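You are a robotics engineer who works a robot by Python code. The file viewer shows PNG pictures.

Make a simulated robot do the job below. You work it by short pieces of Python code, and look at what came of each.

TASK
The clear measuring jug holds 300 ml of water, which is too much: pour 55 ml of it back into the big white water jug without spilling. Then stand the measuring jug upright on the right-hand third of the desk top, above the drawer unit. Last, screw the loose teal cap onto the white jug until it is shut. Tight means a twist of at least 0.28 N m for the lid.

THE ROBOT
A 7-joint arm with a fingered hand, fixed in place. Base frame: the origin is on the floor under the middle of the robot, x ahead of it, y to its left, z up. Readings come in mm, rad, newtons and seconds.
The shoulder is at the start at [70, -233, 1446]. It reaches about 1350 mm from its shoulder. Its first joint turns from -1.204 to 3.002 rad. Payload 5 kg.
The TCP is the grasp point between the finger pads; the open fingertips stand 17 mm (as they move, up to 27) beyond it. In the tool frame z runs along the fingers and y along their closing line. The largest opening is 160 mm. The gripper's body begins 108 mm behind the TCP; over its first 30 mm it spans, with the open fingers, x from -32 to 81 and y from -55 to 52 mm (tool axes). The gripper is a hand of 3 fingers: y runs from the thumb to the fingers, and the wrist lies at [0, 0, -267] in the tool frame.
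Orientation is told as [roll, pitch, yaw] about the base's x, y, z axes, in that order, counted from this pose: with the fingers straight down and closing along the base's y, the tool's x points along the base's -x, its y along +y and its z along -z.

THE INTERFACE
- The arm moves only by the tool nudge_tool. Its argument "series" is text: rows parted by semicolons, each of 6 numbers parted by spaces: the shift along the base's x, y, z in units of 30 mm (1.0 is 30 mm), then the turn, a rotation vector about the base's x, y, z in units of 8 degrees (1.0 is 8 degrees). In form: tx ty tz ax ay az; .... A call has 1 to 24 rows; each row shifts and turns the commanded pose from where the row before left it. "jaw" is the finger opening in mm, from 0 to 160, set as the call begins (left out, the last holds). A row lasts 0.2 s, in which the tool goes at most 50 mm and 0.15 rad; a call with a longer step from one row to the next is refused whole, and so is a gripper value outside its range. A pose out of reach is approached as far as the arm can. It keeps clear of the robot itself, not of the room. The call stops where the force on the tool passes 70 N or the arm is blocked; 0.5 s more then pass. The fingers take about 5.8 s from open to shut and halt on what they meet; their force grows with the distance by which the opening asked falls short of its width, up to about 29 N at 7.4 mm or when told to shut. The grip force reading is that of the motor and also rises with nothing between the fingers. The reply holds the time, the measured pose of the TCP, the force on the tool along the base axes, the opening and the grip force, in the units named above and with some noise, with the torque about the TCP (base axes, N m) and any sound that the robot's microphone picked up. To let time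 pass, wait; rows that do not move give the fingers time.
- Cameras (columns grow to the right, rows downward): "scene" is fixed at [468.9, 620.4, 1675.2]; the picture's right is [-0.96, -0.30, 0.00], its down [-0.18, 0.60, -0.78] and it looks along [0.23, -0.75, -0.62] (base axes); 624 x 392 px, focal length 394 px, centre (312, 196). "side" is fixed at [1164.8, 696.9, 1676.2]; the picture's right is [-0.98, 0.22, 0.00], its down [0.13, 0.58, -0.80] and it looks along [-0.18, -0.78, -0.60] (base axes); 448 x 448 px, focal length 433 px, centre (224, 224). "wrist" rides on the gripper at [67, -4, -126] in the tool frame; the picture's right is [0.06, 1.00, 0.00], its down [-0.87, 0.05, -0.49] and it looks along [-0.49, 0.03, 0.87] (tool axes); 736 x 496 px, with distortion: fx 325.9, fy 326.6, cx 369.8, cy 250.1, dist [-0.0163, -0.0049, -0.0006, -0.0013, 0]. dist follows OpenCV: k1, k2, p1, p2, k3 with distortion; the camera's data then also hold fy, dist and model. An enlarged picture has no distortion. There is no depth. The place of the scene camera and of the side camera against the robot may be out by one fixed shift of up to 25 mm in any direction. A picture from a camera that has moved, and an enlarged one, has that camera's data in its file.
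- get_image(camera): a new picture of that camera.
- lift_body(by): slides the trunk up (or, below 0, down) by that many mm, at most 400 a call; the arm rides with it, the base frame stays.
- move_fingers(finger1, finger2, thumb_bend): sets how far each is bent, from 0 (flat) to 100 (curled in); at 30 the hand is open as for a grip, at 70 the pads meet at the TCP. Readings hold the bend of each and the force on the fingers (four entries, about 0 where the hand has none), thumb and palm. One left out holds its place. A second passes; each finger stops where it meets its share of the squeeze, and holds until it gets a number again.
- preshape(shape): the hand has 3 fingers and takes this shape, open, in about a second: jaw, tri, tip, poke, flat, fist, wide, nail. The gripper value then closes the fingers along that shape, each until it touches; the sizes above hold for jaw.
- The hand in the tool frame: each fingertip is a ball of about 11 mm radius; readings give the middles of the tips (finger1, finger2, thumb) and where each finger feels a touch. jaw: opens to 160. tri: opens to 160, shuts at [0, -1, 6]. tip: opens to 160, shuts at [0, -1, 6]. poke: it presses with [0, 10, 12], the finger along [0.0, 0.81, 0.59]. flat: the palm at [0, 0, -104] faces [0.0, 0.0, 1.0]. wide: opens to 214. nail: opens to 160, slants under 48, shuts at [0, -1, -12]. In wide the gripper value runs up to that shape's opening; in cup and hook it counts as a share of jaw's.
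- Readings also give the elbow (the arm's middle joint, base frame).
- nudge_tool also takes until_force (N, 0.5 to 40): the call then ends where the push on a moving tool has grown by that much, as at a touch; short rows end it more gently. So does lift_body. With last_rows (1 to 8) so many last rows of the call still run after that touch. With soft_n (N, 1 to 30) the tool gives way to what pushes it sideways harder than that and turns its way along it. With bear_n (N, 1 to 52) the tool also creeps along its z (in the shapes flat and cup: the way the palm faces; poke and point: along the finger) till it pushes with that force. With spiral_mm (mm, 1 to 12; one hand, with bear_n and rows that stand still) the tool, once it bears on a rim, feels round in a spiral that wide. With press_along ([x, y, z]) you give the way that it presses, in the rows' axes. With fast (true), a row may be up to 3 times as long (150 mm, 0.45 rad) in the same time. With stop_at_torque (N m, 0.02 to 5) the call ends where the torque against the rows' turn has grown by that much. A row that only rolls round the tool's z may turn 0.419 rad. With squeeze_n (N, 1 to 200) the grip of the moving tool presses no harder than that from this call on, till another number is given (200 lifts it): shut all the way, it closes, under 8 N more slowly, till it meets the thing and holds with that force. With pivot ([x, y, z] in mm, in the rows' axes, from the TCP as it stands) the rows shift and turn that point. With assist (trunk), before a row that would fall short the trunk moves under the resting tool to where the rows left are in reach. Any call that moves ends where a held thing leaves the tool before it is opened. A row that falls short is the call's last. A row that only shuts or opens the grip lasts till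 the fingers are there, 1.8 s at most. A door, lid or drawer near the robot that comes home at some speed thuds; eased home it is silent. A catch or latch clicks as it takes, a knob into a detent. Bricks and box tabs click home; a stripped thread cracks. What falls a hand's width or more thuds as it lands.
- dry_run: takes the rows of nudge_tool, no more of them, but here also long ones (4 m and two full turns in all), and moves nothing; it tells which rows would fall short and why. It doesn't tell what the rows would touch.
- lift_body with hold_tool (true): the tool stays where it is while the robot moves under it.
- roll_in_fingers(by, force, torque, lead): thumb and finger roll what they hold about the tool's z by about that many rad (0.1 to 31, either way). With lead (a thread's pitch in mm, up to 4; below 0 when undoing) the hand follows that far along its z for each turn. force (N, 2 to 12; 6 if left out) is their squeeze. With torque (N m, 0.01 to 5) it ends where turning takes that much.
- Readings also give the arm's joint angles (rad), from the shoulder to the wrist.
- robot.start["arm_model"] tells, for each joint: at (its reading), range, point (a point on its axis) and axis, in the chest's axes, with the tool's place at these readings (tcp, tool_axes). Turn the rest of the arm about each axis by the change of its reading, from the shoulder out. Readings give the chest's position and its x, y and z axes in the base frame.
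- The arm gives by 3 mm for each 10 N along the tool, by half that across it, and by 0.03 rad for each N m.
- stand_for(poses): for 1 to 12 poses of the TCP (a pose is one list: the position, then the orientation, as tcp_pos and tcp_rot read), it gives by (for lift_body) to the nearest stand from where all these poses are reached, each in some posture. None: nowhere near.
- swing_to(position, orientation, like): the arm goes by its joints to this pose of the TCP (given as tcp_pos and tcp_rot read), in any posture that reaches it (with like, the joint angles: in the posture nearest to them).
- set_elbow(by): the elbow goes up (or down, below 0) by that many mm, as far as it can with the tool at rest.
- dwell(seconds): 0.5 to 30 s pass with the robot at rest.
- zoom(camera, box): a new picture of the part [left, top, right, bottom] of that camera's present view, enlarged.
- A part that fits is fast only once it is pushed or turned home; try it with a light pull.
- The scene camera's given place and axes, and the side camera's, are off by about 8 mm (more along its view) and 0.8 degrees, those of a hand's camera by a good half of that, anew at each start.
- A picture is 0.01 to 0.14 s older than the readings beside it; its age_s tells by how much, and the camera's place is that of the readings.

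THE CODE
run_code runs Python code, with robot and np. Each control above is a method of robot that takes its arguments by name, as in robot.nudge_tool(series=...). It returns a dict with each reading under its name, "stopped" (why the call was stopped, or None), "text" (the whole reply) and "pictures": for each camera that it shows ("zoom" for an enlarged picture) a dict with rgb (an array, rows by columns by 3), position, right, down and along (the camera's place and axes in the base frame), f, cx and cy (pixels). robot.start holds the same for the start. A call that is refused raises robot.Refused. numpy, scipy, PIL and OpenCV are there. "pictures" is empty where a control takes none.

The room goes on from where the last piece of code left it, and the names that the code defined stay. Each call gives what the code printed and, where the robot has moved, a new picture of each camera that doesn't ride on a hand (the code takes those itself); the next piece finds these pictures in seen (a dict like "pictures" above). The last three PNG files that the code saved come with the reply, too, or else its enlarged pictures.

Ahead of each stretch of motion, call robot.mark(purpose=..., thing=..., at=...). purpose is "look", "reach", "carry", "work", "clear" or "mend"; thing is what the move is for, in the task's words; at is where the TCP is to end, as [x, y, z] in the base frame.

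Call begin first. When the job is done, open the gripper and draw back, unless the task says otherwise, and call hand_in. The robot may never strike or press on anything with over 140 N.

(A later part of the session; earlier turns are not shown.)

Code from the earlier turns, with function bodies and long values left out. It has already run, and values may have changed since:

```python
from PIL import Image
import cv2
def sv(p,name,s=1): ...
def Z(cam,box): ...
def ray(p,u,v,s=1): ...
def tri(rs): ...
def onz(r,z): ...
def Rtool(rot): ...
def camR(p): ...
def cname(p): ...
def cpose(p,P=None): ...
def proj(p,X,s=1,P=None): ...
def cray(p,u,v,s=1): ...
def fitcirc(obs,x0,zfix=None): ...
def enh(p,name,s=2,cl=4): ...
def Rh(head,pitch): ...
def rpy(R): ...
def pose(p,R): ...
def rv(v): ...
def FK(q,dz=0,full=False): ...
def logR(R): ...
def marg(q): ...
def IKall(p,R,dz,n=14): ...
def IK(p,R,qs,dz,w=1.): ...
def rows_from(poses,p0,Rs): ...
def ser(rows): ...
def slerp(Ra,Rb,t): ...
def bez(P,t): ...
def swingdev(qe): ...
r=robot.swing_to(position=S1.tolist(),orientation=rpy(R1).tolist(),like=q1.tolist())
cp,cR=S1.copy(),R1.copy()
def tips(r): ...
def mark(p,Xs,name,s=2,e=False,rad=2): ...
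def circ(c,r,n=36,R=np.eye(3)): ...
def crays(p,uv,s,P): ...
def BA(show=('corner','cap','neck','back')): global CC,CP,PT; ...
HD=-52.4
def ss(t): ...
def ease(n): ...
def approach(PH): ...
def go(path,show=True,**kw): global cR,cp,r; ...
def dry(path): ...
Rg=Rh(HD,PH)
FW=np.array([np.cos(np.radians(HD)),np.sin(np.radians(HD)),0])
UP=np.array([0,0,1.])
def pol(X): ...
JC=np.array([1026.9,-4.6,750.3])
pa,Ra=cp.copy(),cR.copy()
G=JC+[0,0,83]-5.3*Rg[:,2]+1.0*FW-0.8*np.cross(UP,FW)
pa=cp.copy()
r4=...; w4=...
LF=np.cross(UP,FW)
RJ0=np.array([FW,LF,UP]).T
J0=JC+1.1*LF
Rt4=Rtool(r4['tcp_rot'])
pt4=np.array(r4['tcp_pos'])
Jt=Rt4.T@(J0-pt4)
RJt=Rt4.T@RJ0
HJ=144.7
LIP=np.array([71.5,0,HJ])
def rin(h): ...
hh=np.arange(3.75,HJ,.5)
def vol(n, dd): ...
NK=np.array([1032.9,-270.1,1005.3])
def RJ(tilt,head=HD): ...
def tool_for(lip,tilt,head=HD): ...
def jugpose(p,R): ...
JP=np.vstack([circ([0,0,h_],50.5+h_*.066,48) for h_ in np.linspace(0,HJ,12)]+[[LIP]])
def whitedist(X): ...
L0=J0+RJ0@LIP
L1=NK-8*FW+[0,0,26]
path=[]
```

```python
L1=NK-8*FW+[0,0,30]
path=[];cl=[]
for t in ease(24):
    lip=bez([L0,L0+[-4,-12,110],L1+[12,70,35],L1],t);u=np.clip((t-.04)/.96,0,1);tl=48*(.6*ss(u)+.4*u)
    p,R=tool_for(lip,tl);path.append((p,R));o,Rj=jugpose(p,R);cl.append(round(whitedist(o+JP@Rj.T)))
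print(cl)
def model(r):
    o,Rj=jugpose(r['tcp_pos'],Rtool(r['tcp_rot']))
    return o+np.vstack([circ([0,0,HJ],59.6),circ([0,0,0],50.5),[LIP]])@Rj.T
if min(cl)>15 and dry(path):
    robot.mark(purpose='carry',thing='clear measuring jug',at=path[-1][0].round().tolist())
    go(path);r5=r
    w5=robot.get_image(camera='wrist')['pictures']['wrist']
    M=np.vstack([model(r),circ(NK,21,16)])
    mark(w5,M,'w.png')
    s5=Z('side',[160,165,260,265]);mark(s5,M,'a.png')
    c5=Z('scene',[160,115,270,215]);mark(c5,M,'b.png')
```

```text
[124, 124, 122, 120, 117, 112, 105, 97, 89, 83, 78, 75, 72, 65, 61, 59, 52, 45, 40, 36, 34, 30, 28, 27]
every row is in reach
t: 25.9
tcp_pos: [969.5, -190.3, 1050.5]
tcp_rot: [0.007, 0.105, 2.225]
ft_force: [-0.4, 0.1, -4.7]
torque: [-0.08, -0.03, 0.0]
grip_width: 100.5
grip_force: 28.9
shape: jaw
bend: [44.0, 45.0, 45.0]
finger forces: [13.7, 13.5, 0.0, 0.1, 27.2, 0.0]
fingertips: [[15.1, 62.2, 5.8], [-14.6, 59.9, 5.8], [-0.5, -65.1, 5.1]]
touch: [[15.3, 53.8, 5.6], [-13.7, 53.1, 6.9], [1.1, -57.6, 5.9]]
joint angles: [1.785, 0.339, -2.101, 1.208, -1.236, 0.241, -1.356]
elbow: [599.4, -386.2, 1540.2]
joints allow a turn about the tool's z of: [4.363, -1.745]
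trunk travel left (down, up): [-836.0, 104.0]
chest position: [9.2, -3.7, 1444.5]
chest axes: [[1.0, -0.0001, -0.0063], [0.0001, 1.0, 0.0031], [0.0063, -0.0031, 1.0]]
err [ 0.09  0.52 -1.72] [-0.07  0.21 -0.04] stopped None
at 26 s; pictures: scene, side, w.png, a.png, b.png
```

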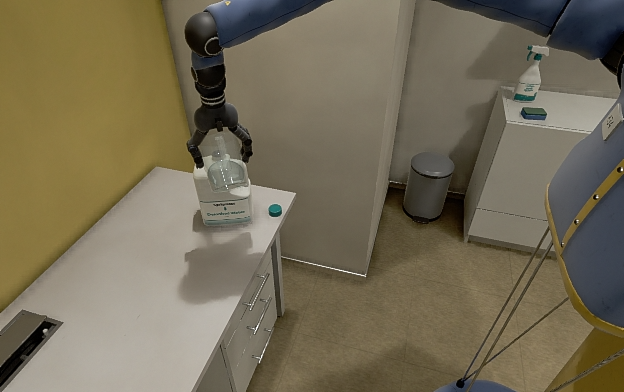

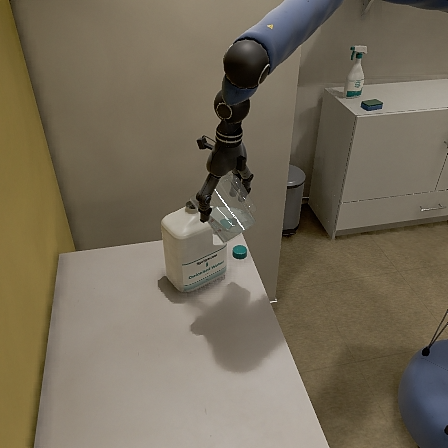

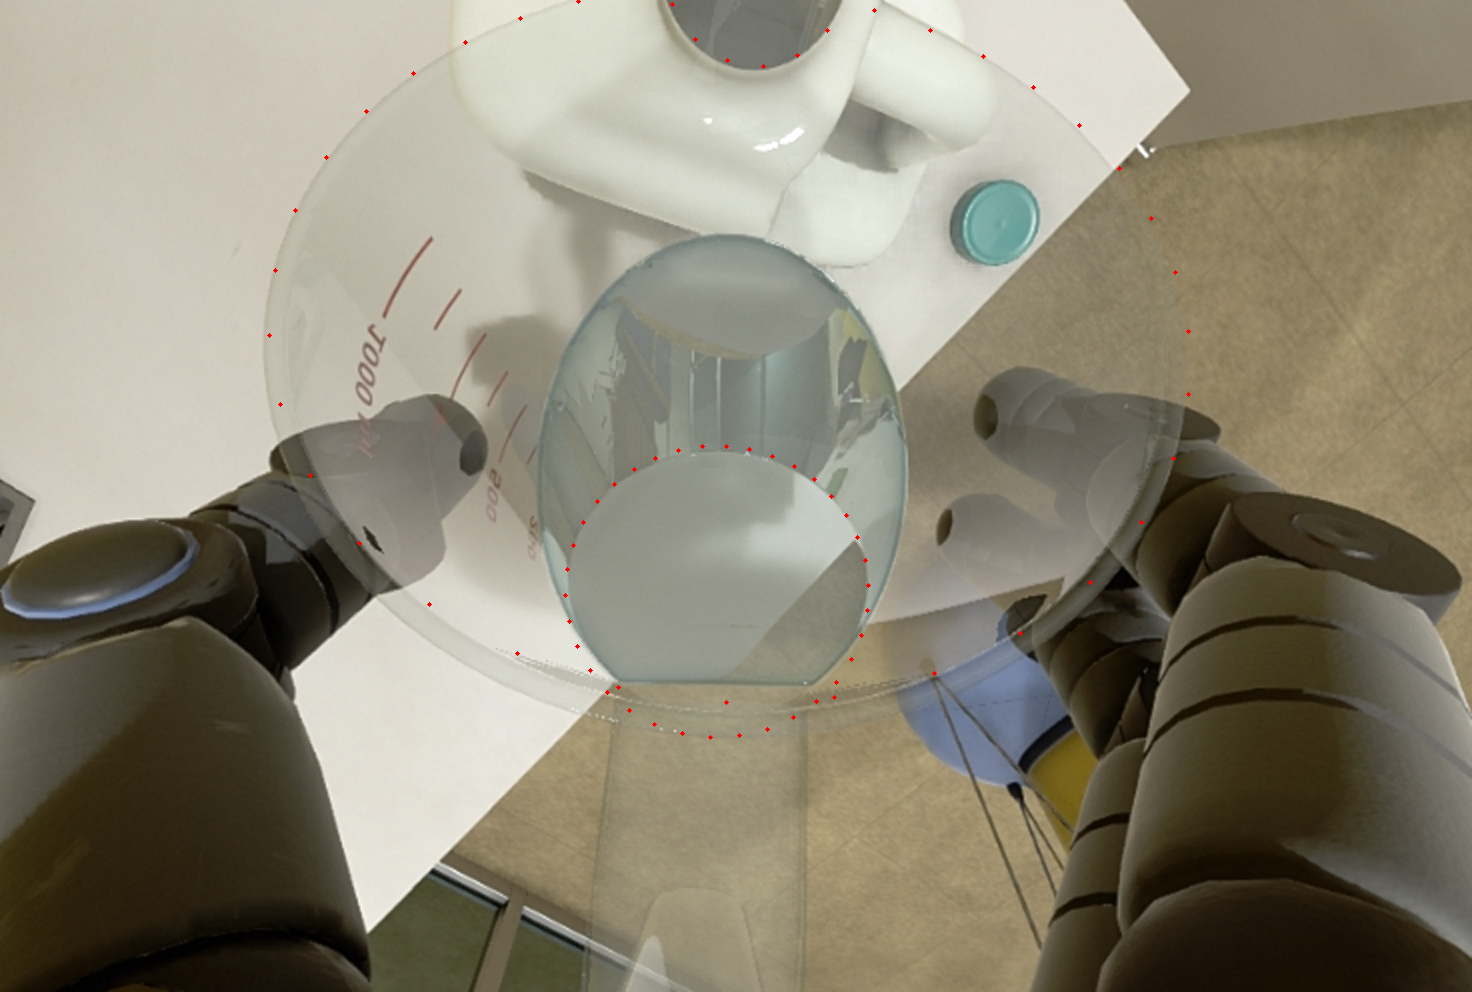

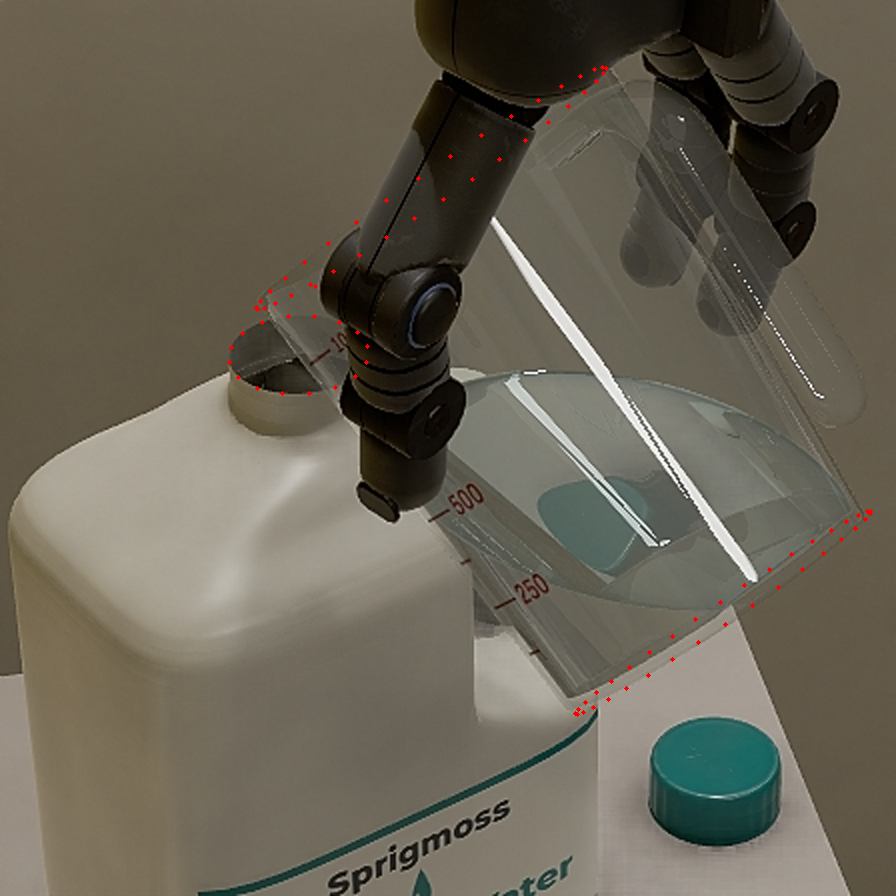

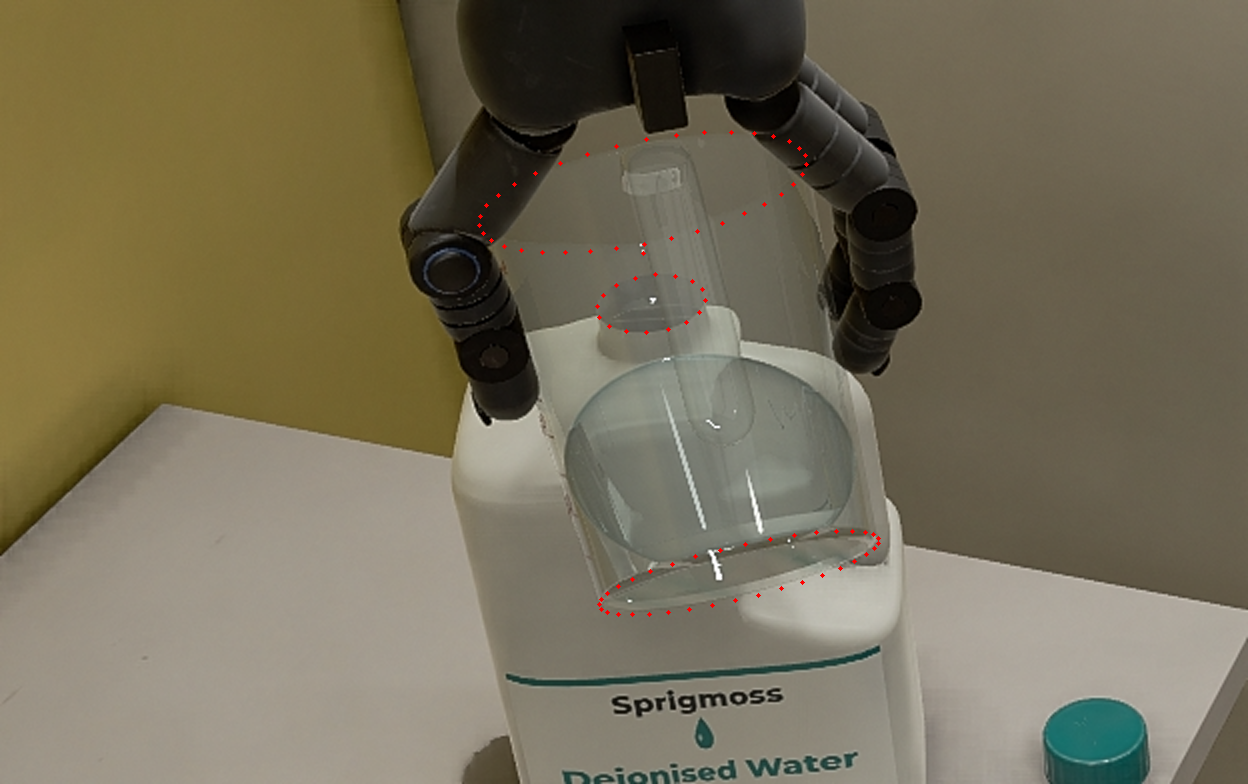

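```python
from scipy.ndimage import map_coordinates,gaussian_filter1d
from scipy.optimize import brentq
_o,_R=cpose(w4);CAMo=RJ0.T@(_o-J0);CAMR=RJ0.T@_R   # wrist camera in jug frame
def jproj(p,X,s=1):
    Y=(np.asarray(X,float)-CAMo)@CAMR
    return np.stack([p['cx']+p['f']*Y[...,0]/Y[...,2],p['cy']+p['f']*Y[...,1]/Y[...,2]],-1)*s
def outline(n,dd):
    th=np.radians(np.arange(-180,180,6.));cx_,sy=np.cos(th),np.sin(th);k=n[0]*cx_+n[1]*sy
    h_=(dd-k*rin(0))/(n[2]+k*.0665);m=h_>3.5
    X=np.c_[rin(h_)*cx_,rin(h_)*sy,h_][m]
    y=np.linspace(-20,20,5);return np.vstack([X,np.c_[(dd-n[2]*3.5-n[1]*y)/n[0],y,0*y+3.5]])
def upvec(p): return CAMR@cpose(p)[1].T@UP
def gauge(name='w.png',V=300):
    p=Z('wrist',[220,0,520,380]);n=upvec(p)
    dd=brentq(lambda x:vol(n,x)-V,-80,150)
    im=np.ascontiguousarray(cv2.resize(p['rgb'],None,fx=2,fy=2,interpolation=cv2.INTER_CUBIC))
    for u,v in jproj(p,outline(n,dd),2):cv2.circle(im,(int(round(u)),int(round(v))),1,(255,0,0),-1)
    Image.fromarray(im).save(name)
    print('tilt',np.degrees(np.arctan2(-n[0],n[2])),'roll',np.degrees(n[1]))
    return p
def jray(p,u,v,s=2):
    return CAMo,CAMR@np.array([(u/s-p['cx'])/p['f'],(v/s-p['cy'])/p['f'],1])
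def onwall(p,u,v,s=2):
    o,d=jray(p,u,v,s);t=brentq(lambda t:np.hypot(*(o+t*d)[:2])-rin((o+t*d)[2]),-o[0]/d[0],500);return o+t*d
def prof(p,kind,lo,hi):
    t=np.arange(lo,hi,.1);y=np.linspace(-12,12,25) if kind=='floor' else np.linspace(-3,3,7)
    T,Y=np.meshgrid(t,y)
    X=np.stack([T,Y,0*T+3.5],-1) if kind=='floor' else np.stack([np.sqrt(rin(T)**2-Y**2),Y,T],-1)
    uv=jproj(p,X)-.5
    I=np.stack([map_coordinates(p['rgb'][...,k].astype(float),[uv[...,1],uv[...,0]],order=1).mean(0) for k in range(3)],-1)
    return t,I
g5=gauge()
n=upvec(g5);dd=brentq(lambda x:vol(n,x)-300,-80,150);xf=(dd-n[2]*3.5)/n[0];hf=(dd-n[0]*rin(0))/(n[2]+n[0]*.0665);print(xf,hf)
t,I=prof(g5,'floor',xf-6,xf+6);print(np.c_[t,I][::5].round(1))
t,I=prof(g5,'wall',hf-6,hf+6);print(np.c_[t,I][::5].round(1))
nk5=Z('wrist',[310,0,440,80]);mark(nk5,circ(NK,21,36),'a.png')
```

```text
tilt 47.989926799030876 roll -0.2958110741796259
-33.15485546193304 100.66216156531617
[[-39.2 122.5 117.8  97.6]
 [-38.7 122.9 117.8  97.4]
 [-38.2 123.  117.   95.8]
 [-37.7 122.2 115.4  93. ]
 [-37.2 122.5 115.2  92.3]
 [-36.7 122.6 115.2  92. ]
 [-36.2 122.9 115.2  92.2]
 [-35.7 122.9 115.1  92.6]
 [-35.2 122.2 114.5  92.4]
 [-34.7 120.8 114.   92.8]
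 [-34.2 118.3 114.2  94.6]
 [-33.7 108.1 108.1  90.8]
 [-33.2  92.4  96.4  81.8]
 [-32.7  88.9  94.8  82.4]
 [-32.2  97.1 102.7  91.6]
 [-31.7 103.4 108.1  97.5]
 [-31.2 106.1 110.   99.7]
 [-30.7 108.8 112.3 102.3]
 [-30.2 110.6 113.7 103.8]
 [-29.7 111.3 114.2 104.4]
 [-29.2 111.9 114.6 104.9]
 [-28.7 112.5 114.8 105.3]
 [-28.2 113.5 115.8 106.2]
 [-27.7 114.8 116.9 107.1]]
[[ 94.7 106.6 114.1 108. ]
 [ 95.2 103.5 111.8 106. ]
 [ 95.7  99.7 109.  103.1]
 [ 96.2  93.2 103.1  97.8]
 [ 96.7  91.1 100.3  94.9]
 [ 97.2 101.9 108.2 101.2]
 [ 97.7 131.6 134.6 124.5]
 [ 98.2 160.7 161.6 148.8]
 [ 98.7 162.4 162.8 148.9]
 [ 99.2 163.5 164.1 150. ]
 [ 99.7 165.6 166.2 151.9]
 [100.2 166.8 167.5 153.3]
 [100.7 168.  169.3 155. ]
 [101.2 169.9 171.3 157.1]
 [101.7 171.2 172.7 158.7]
 [102.2 172.4 173.9 160.2]
 [102.7 174.1 175.7 162.2]
 [103.2 174.8 176.6 163.6]
 [103.7 175.5 177.4 164.7]
 [104.2 176.6 178.8 166.1]
 [104.7 177.3 179.6 166.8]
 [105.2 177.2 179.7 167. ]
 [105.7 177.7 179.8 167.4]
 [106.2 177.9 180.3 167.9]]
at 26 s; pictures: w.png, a.png
```

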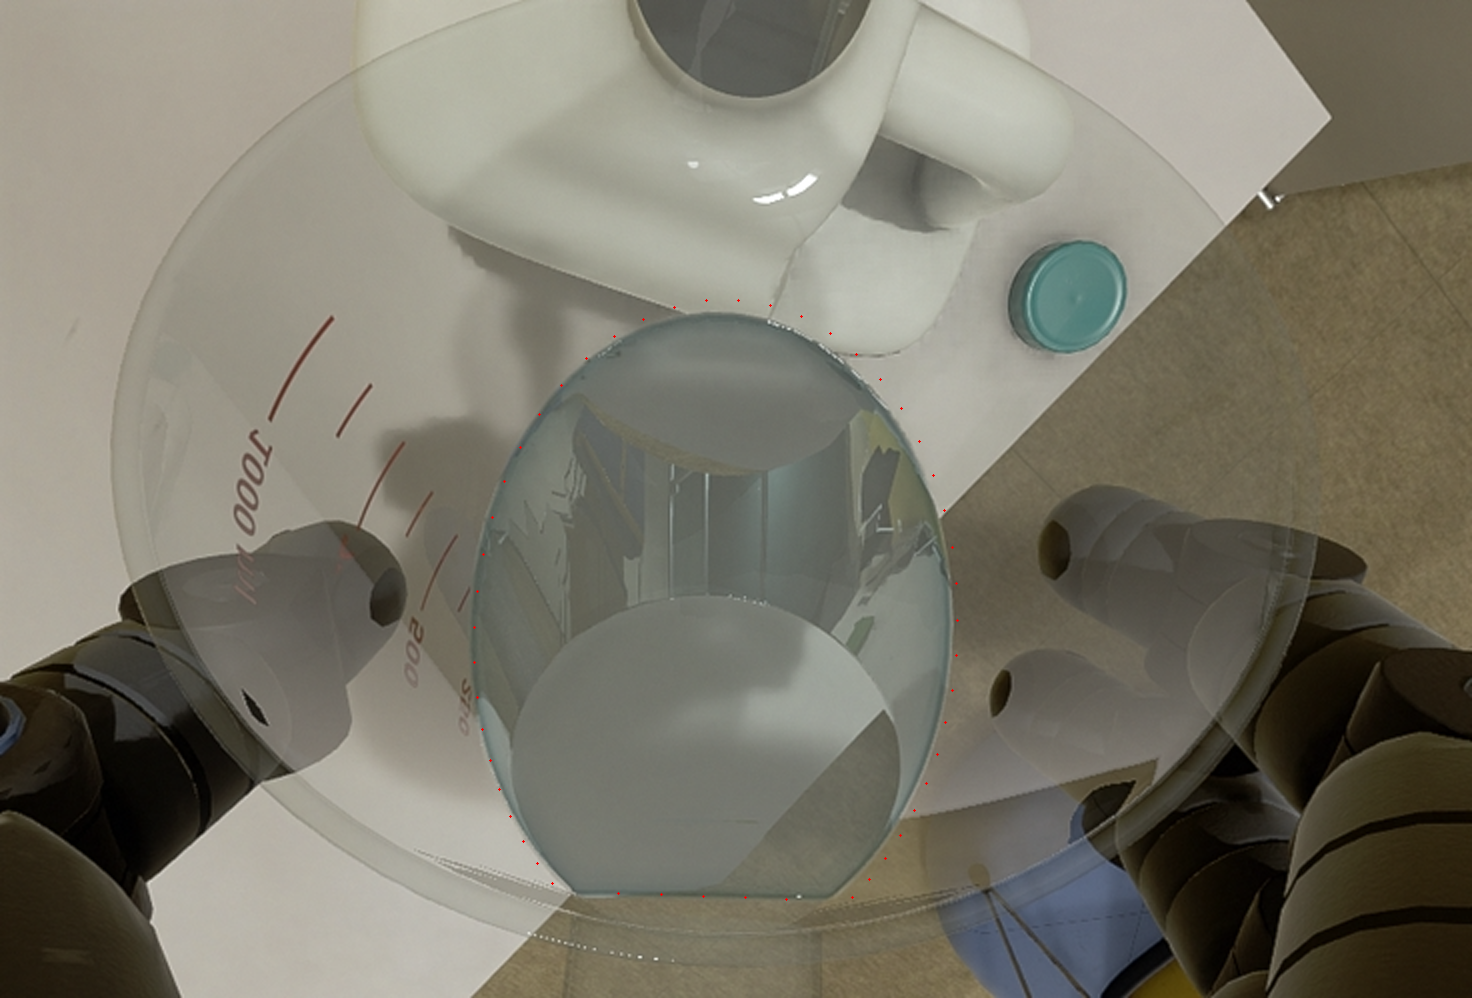

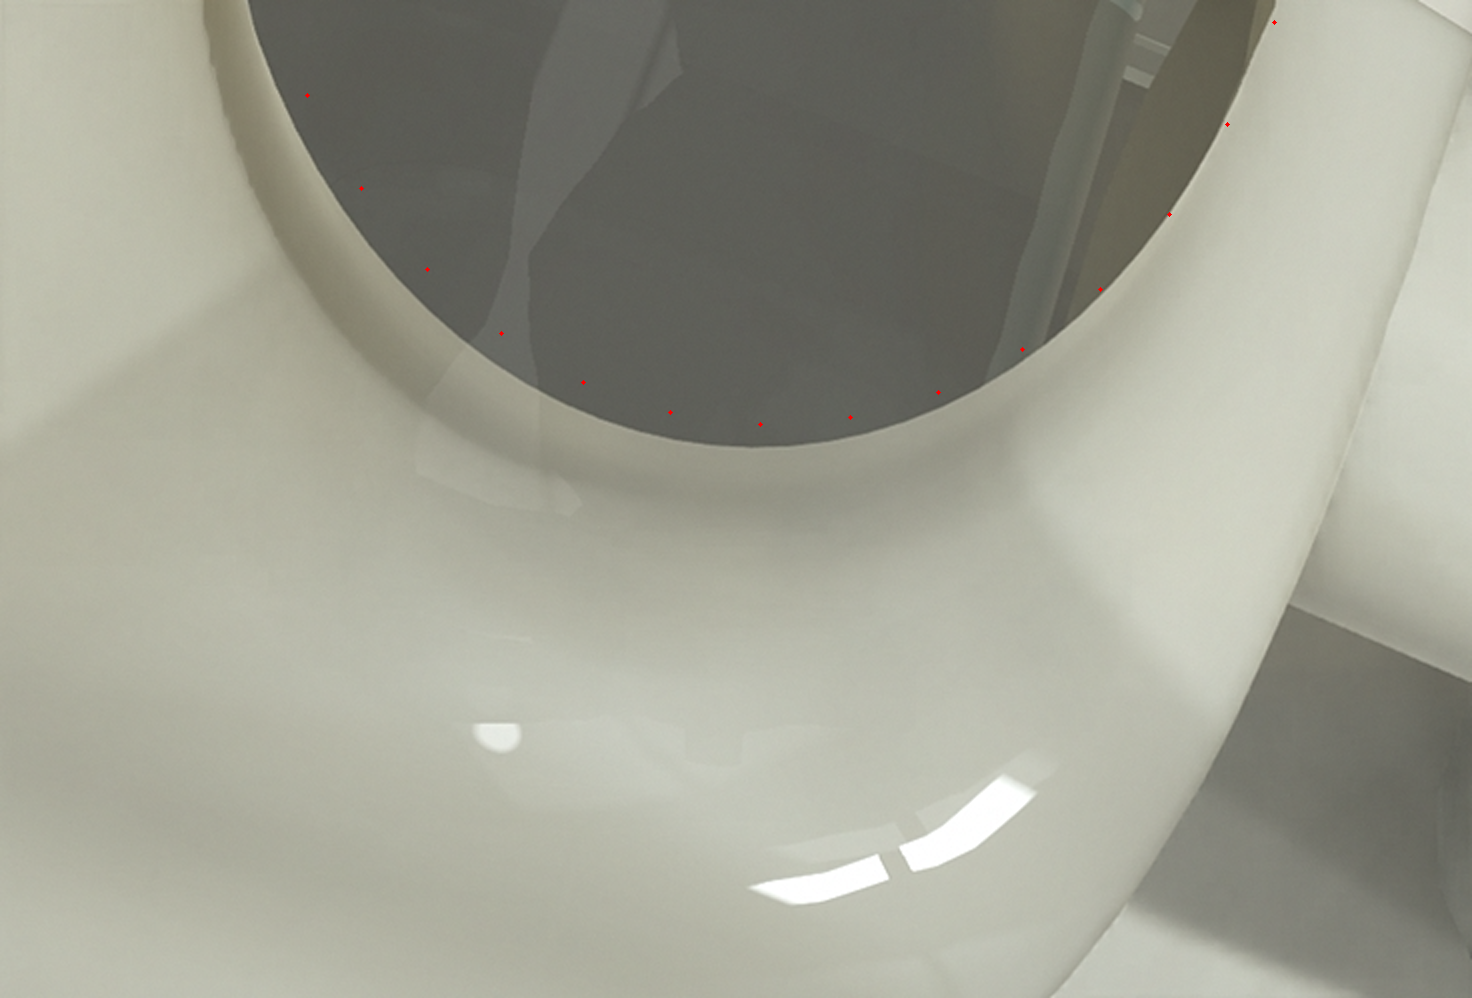

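```python
def edge(p,kind,c0,w=9):
    t,I=prof(p,kind,c0-w,c0+w);Y=gaussian_filter1d(I[:,0],2)
    dY=np.gradient(Y)*(-1 if kind=='floor' else 1)
    if kind=='floor':
        ridge=gaussian_filter1d(I[:,0],14)-Y;j=np.argmax(ridge[20:-20])+20;lo=max(j-18,0);i=lo+np.argmax(dY[lo:j+1])
    else:i=np.argmax(dY)
    return t[i]
def readV(p,Vg=300):
    n=upvec(p);dd=brentq(lambda x:vol(n,x)-Vg,-80,150);xf=(dd-n[2]*3.5)/n[0];hf=(dd-n[0]*rin(0))/(n[2]+n[0]*.0665)
    x=edge(p,'floor',xf);h_=edge(p,'wall',hf-3,12)
    return dict(tilt=round(np.degrees(np.arctan2(-n[0],n[2])),2),x=round(x,1),h=round(h_,1),Vf=round(vol(n,n@[x,0,3.5]),1),Vw=round(vol(n,n@[rin(h_),0,h_]),1))
print(readV(g5))
NKp=NK+0.5*LF-0.4*FW
L2=NKp-4.5*FW+[0,0,12]
path=[tool_for(L1+(L2-L1)*t,48+7*t) for t in ease(10)]
o,Rj=jugpose(*path[-1]);print('clear',whitedist(o+JP@Rj.T))
if dry(path+[tool_for(L2,62),tool_for(L2,70)]):
    robot.mark(purpose='work',thing='pour 55 ml from the measuring jug into the white water jug',at=tool_for(L2,64)[0].round().tolist())
    go(path);TL=55
    g6=gauge();print(readV(g6))
    s6=Z('side',[165,175,240,250]);sv(s6,'a.png',2)
    c6=Z('scene',[180,125,260,195]);sv(c6,'b.png',2)
```

```text
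{'tilt': np.float64(47.99), 'x': np.float64(-33.5), 'h': np.float64(97.7), 'Vf': np.float64(302.5), 'Vw': np.float64(279.8)}
clear 12.0
every row is in reach
t: 28.1
tcp_pos: [972.6, -193.3, 1047.2]
tcp_rot: [0.002, -0.01, 2.23]
ft_force: [-1.3, 2.8, -1.6]
torque: [-0.18, -0.14, 0.01]
grip_width: 100.4
grip_force: 29.1
shape: jaw
bend: [44.0, 45.0, 45.0]
finger forces: [13.4, 13.6, 0.0, 0.1, 27.9, 0.0]
fingertips: [[15.1, 62.2, 5.8], [-15.0, 59.9, 7.3], [-0.5, -65.1, 5.1]]
touch: [[14.6, 54.5, 4.7], [-13.8, 52.5, 7.0], [2.0, -56.8, 6.1]]
joint angles: [1.758, 0.349, -2.084, 1.124, -1.232, 0.354, -1.438]
elbow: [600.1, -394.0, 1529.0]
joints allow a turn about the tool's z of: [4.538, -1.745]
trunk travel left (down, up): [-836.0, 104.0]
chest position: [7.4, -4.6, 1444.1]
chest axes: [[1.0, 0.0001, -0.0057], [-0.0001, 1.0, 0.0028], [0.0057, -0.0028, 1.0]]
err [-0.78  1.86  1.71] [-0.22 -0.28  0.27] stopped None
tilt 54.67351480204611 roll 0.008898797480338477
{'tilt': np.float64(54.67), 'x': np.float64(-22.1), 'h': np.float64(103.6), 'Vf': np.float64(282.2), 'Vw': np.float64(231.7)}
at 29 s; pictures: scene, side, w.png, a.png, b.png
```

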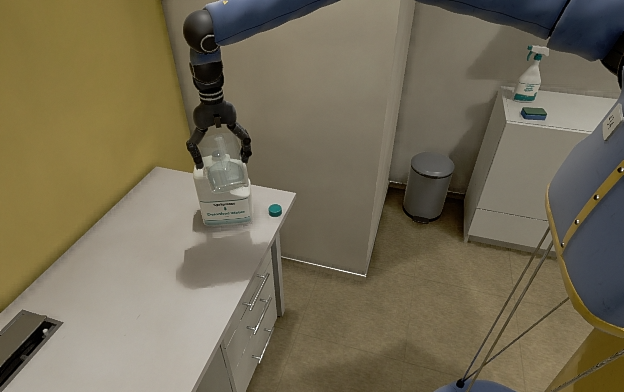

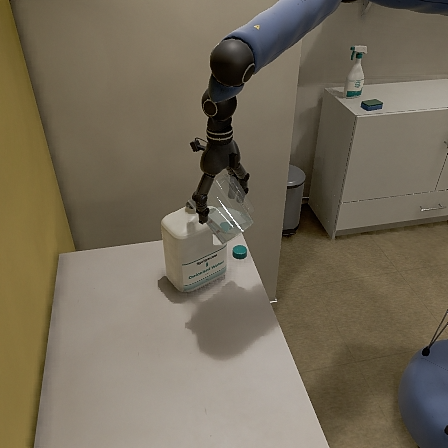

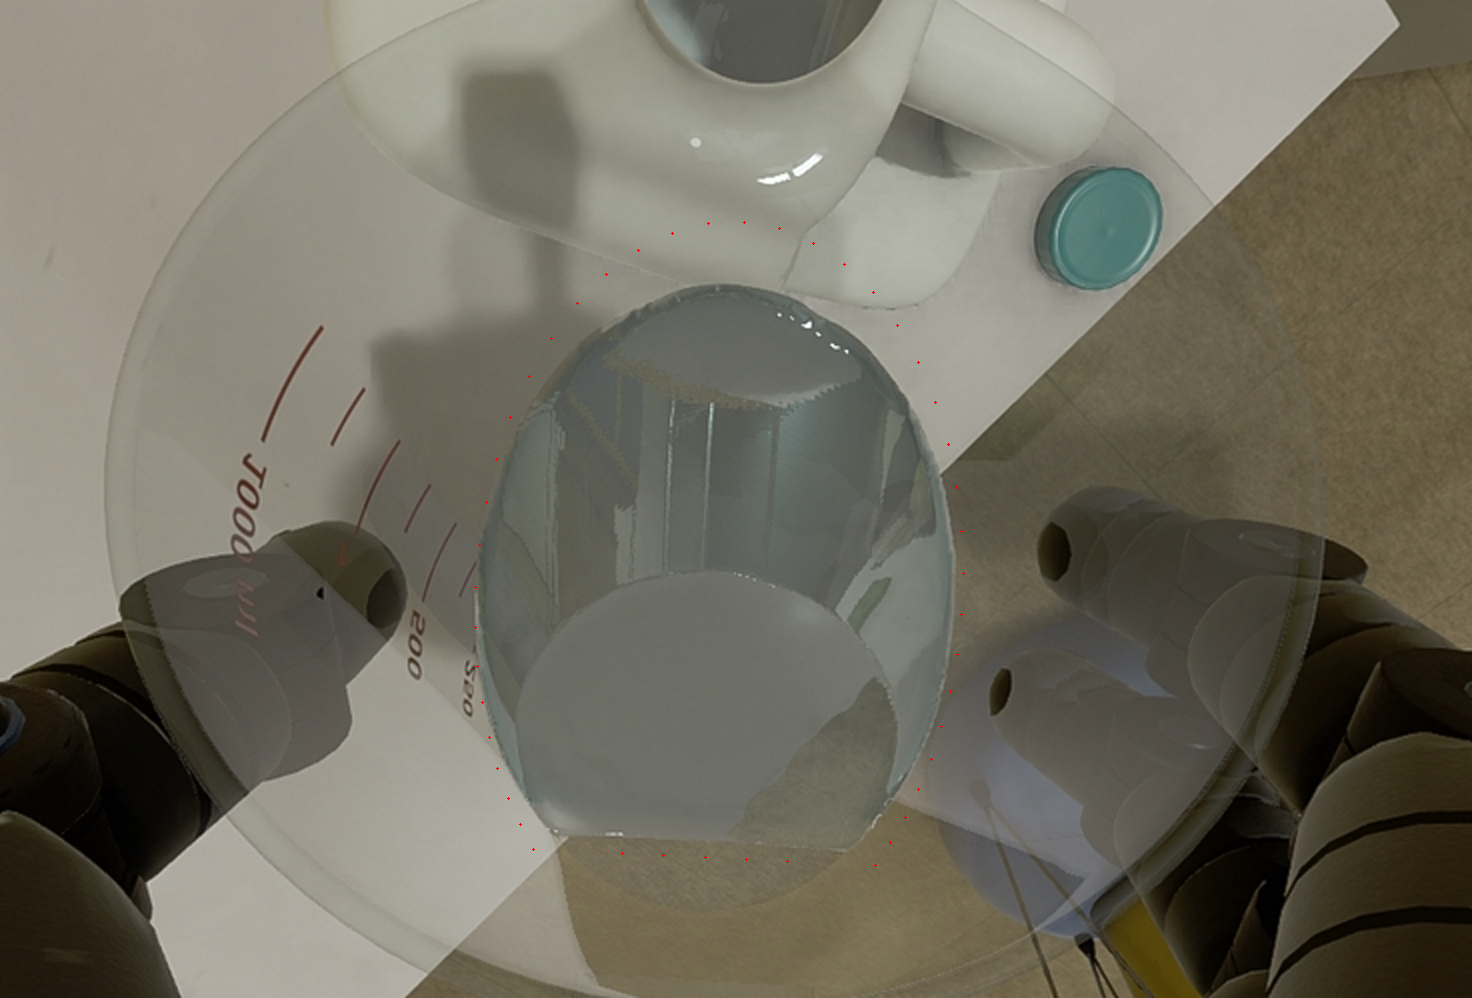

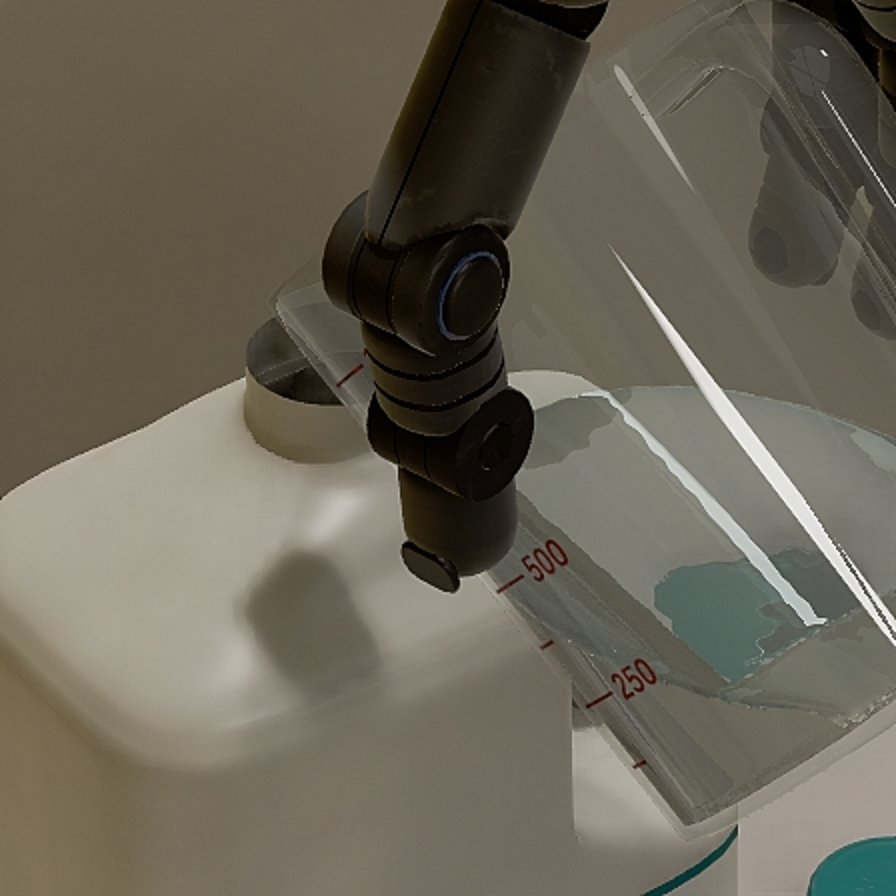

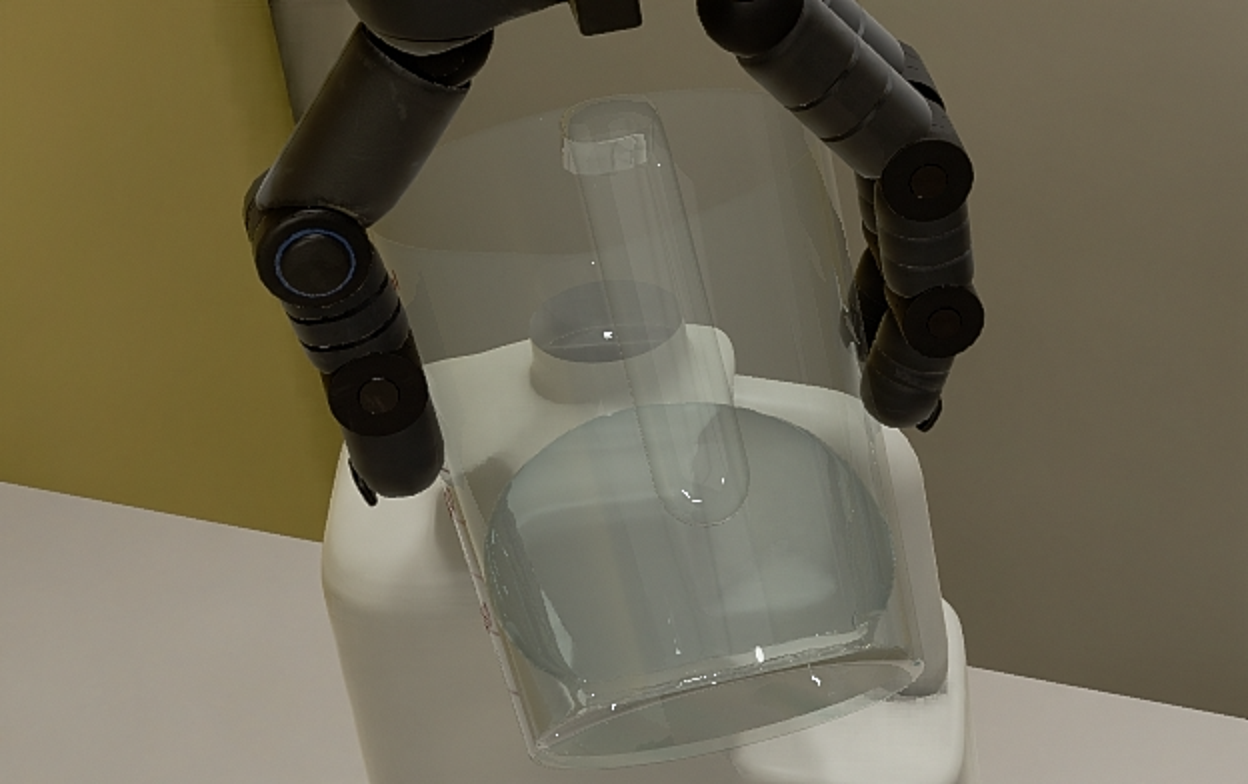

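```python
pa,Ra=cp.copy(),cR.copy();pb=pa+7*UP-4*FW;Rb=rv(LF*np.radians(2))@Ra
robot.mark(purpose='mend',thing='clear measuring jug',at=pb.round().tolist())
go([(pa+(pb-pa)*t,slerp(Ra,Rb,t)) for t in ease(4)]+[(pb,Rb)]*4);r7=r
g7=gauge()
enh(g5,'a.png',2,3);enh(g7,'w.png',2,3)
c7=Z('scene',[180,125,260,195]);mark(c7,circ(NK,21,16),'b.png',e=True)
```

```text
t: 30.5
tcp_pos: [971.5, -191.8, 1052.8]
tcp_rot: [0.002, -0.049, 2.229]
ft_force: [-0.2, -0.1, -4.6]
mean force: [-0.07, -0.17, -4.27]
torque: [-0.11, -0.07, 0.01]
grip_width: 100.4
grip_force: 29.2
shape: jaw
bend: [44.0, 45.0, 45.0]
finger forces: [14.3, 13.5, 0.0, 0.1, 27.6, 0.0]
fingertips: [[15.1, 62.2, 5.8], [-15.0, 59.9, 7.3], [-0.5, -65.1, 5.1]]
touch: [[14.3, 53.3, 4.3], [-14.2, 53.5, 6.9], [2.3, -57.1, 6.1]]
joint angles: [1.759, 0.353, -2.075, 1.11, -1.244, 0.393, -1.456]
elbow: [601.8, -396.3, 1529.0]
joints allow a turn about the tool's z of: [4.538, -1.745]
trunk travel left (down, up): [-836.0, 104.0]
chest position: [9.0, -4.7, 1444.1]
chest axes: [[1.0, 0.0, -0.0063], [0.0, 1.0, 0.0032], [0.0063, -0.0032, 1.0]]
err [0.56 0.19 0.31] [-0.03 -0.13  0.21] stopped None
tilt 56.71961010976819 roll -0.1087776963874966
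at 31 s; pictures: scene, side, a.png, w.png, b.png
```

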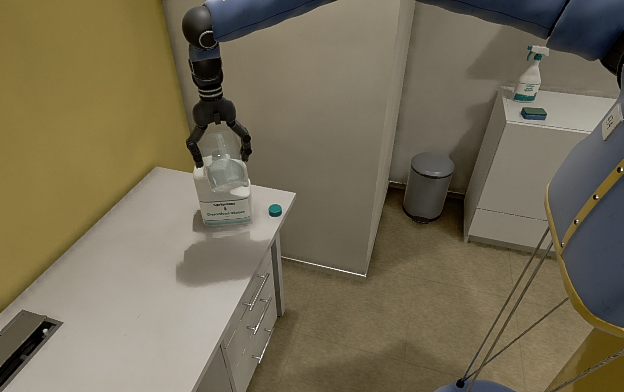

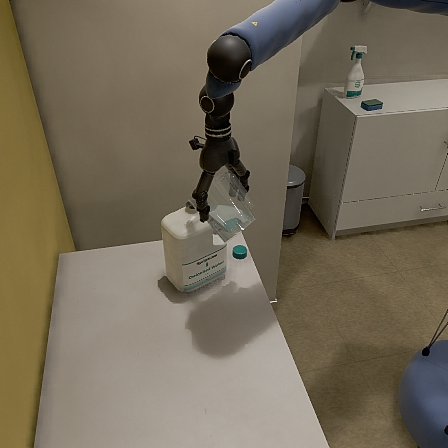

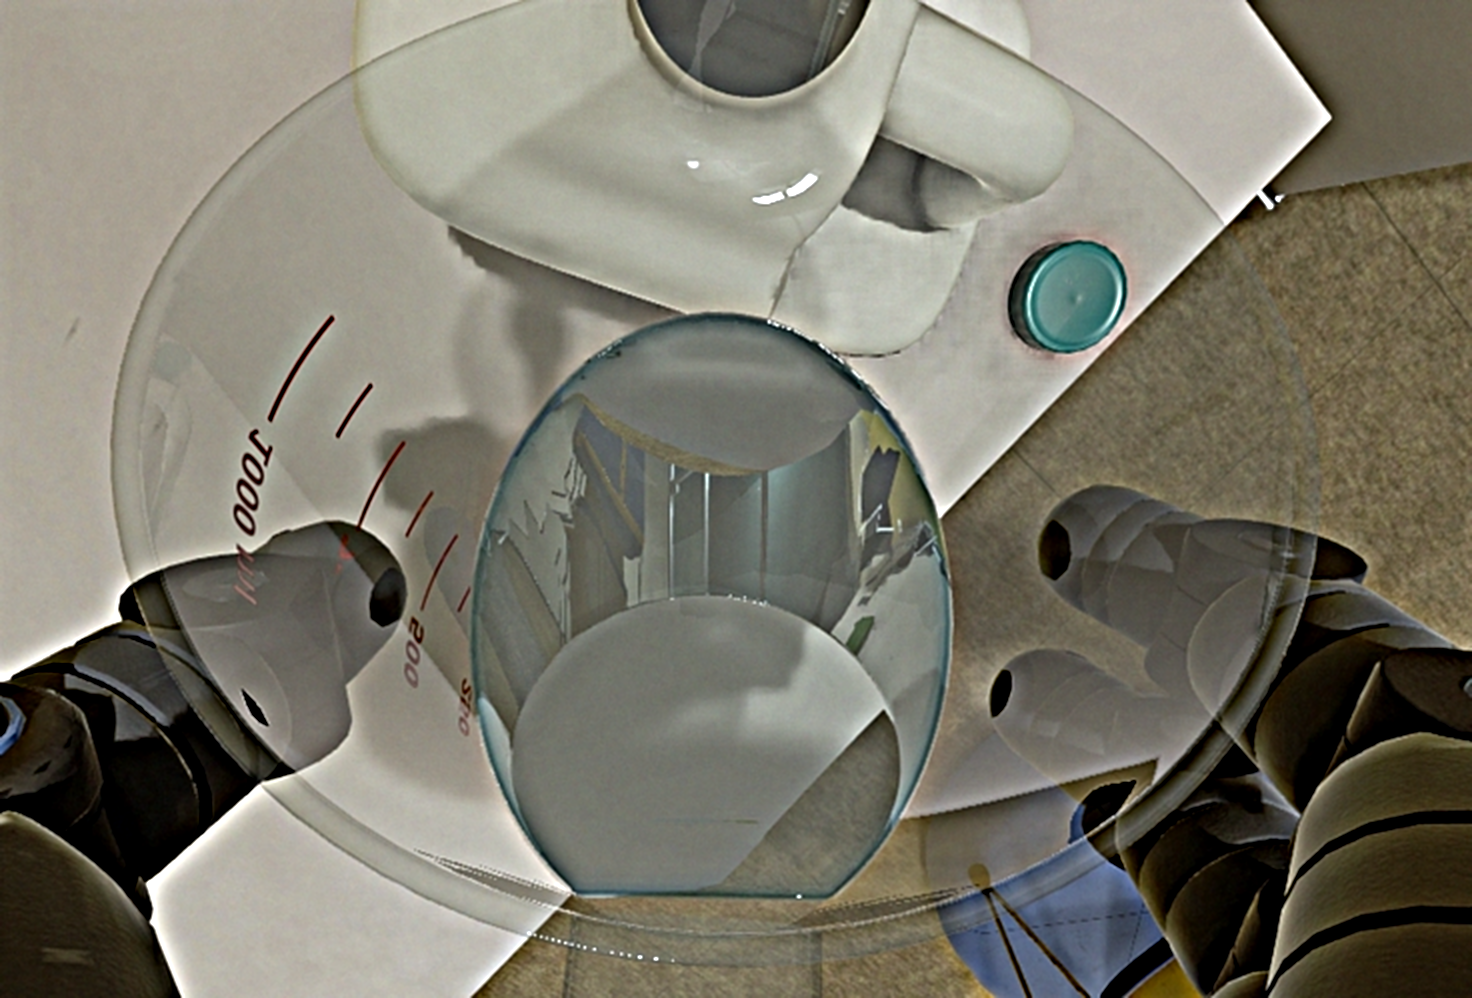

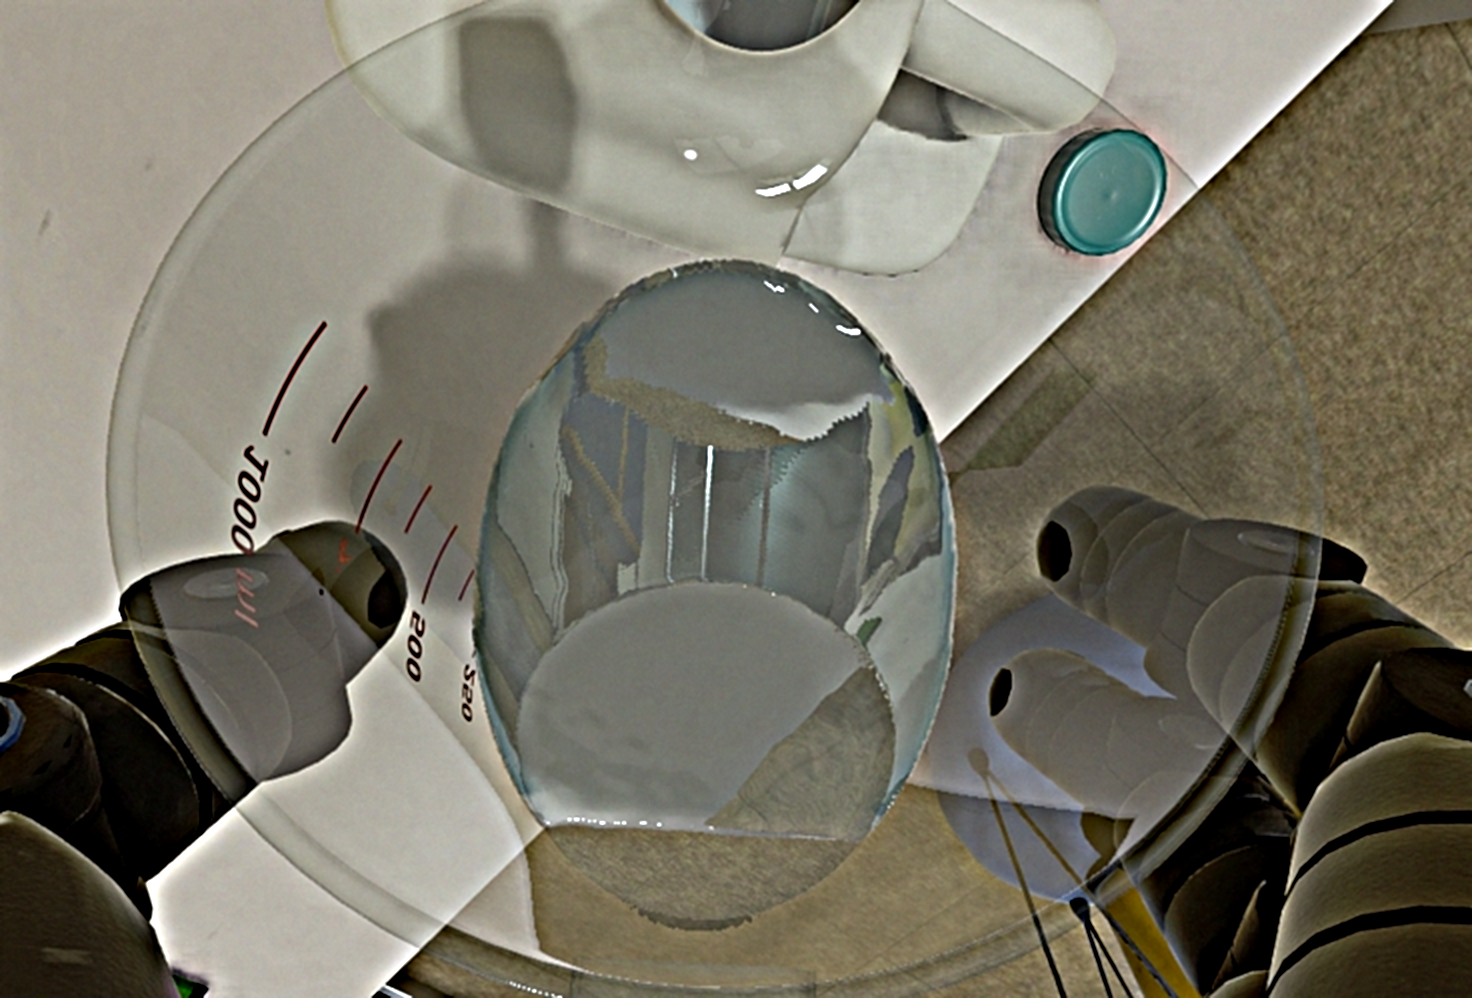

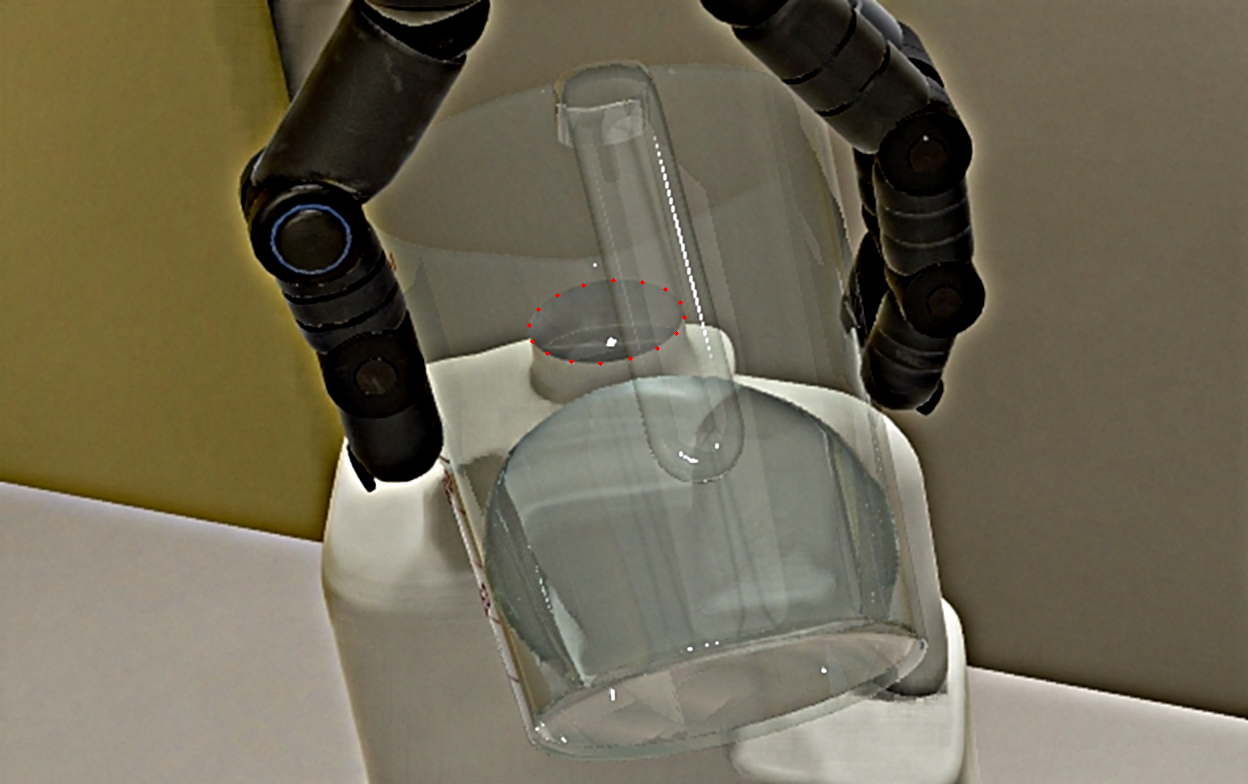

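```python
from scipy.optimize import minimize
def redness(p):
    I=p['rgb'].astype(float);x=(I[...,0]-I[...,1])/(I[...,0]+I[...,1]+20);return np.clip(x-cv2.medianBlur(x.astype(np.float32),5)*0-0.05,0,.3)
CAMo0,CAMR0=CAMo.copy(),CAMR.copy();Jt0,RJt0=Jt.copy(),RJt.copy()
rd=redness(g5);m=np.zeros_like(rd,bool);m[150:255,110:235]=1;m[255:350,203:235]=1
vv,uu=np.nonzero((rd>.06)&m);WT=rd[vv,uu]
def onouter(p,u,v):
    o,d=jray(p,u,v,1);t0=-(o[:2]@d[:2])/(d[:2]@d[:2]);t=brentq(lambda t:np.hypot(*(o+t*d)[:2])-rin((o+t*d)[2])-2.3,t0,500);return o+t*d
MK=np.array([onouter(g5,u+.5,v+.5) for u,v in zip(uu,vv)]);print(len(MK))
GP=np.array([0.5,0,83.])
def setpose(x):
    global CAMo,CAMR,Jt,RJt
    D=rv([0,np.radians(x[0]),0]);t=GP-D@GP+np.array([x[1],0,x[2]])   # new jug frame in old
    CAMo=D.T@(CAMo0-t);CAMR=D.T@CAMR0;Jt=Jt0+RJt0@t;RJt=RJt0@D
def track(p,x0=(-3,0,0)):
    rd=redness(p);x=np.array(x0,float)
    for sg in (3,1.):
        B=cv2.GaussianBlur(rd,(0,0),sg)
        def f(x):
            setpose(x);uv=jproj(p,MK)-.5;return -(WT*map_coordinates(B,[uv[:,1],uv[:,0]],order=1)).sum()
        x=minimize(f,x,method='Nelder-Mead',options=dict(initial_simplex=np.vstack([x,x+np.eye(3)*.5]),xatol=.005,fatol=1e-6)).x
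    setpose(x);return x
for p in (g5,g6,g7):print(track(p))
def state(r):
    o,Rj=jugpose(r['tcp_pos'],Rtool(r['tcp_rot']))
    print('lip rel neck (fw,left,up)',RJ0.T@(o+Rj@LIP-NKp),'neck rim in jug frame',Rj.T@(NK-21*FW-o))
track(g6);state(dict(tcp_pos=[972.6,-193.3,1047.2],tcp_rot=[0.002,-0.01,2.23]))
r=robot.dwell(seconds=3);print(r['mean force'],r['torque'])
g8=Z('wrist',[220,0,520,380]);XP=track(g8);print(XP);g8=gauge();print(readV(g8));state(r)
s8=Z('side',[160,165,260,265]);mark(s8,np.vstack([model(r),circ(NK,21,16)]),'a.png')
```

```text
230
[ 0. -0.  0.]
[-5.01  0.33 -0.07]
[-3.65  0.41 -0.04]
lip rel neck (fw,left,up) [-4.57  0.99 22.02] neck rim in jug frame [ 77.89  -1.44 118.22]
[-0.11, -0.08, -4.57] [-0.07, -0.07, 0.01]
[-3.72  0.39 -0.03]
tilt 53.00376506458803 roll -0.11591356089566651
{'tilt': np.float64(53.0), 'x': np.float64(-24.0), 'h': np.float64(106.0), 'Vf': np.float64(280.2), 'Vw': np.float64(267.0)}
lip rel neck (fw,left,up) [-7.49  0.95 21.99] neck rim in jug frame [ 81.24  -1.44 121.02]
at 34 s; pictures: scene, side, w.png, a.png
```

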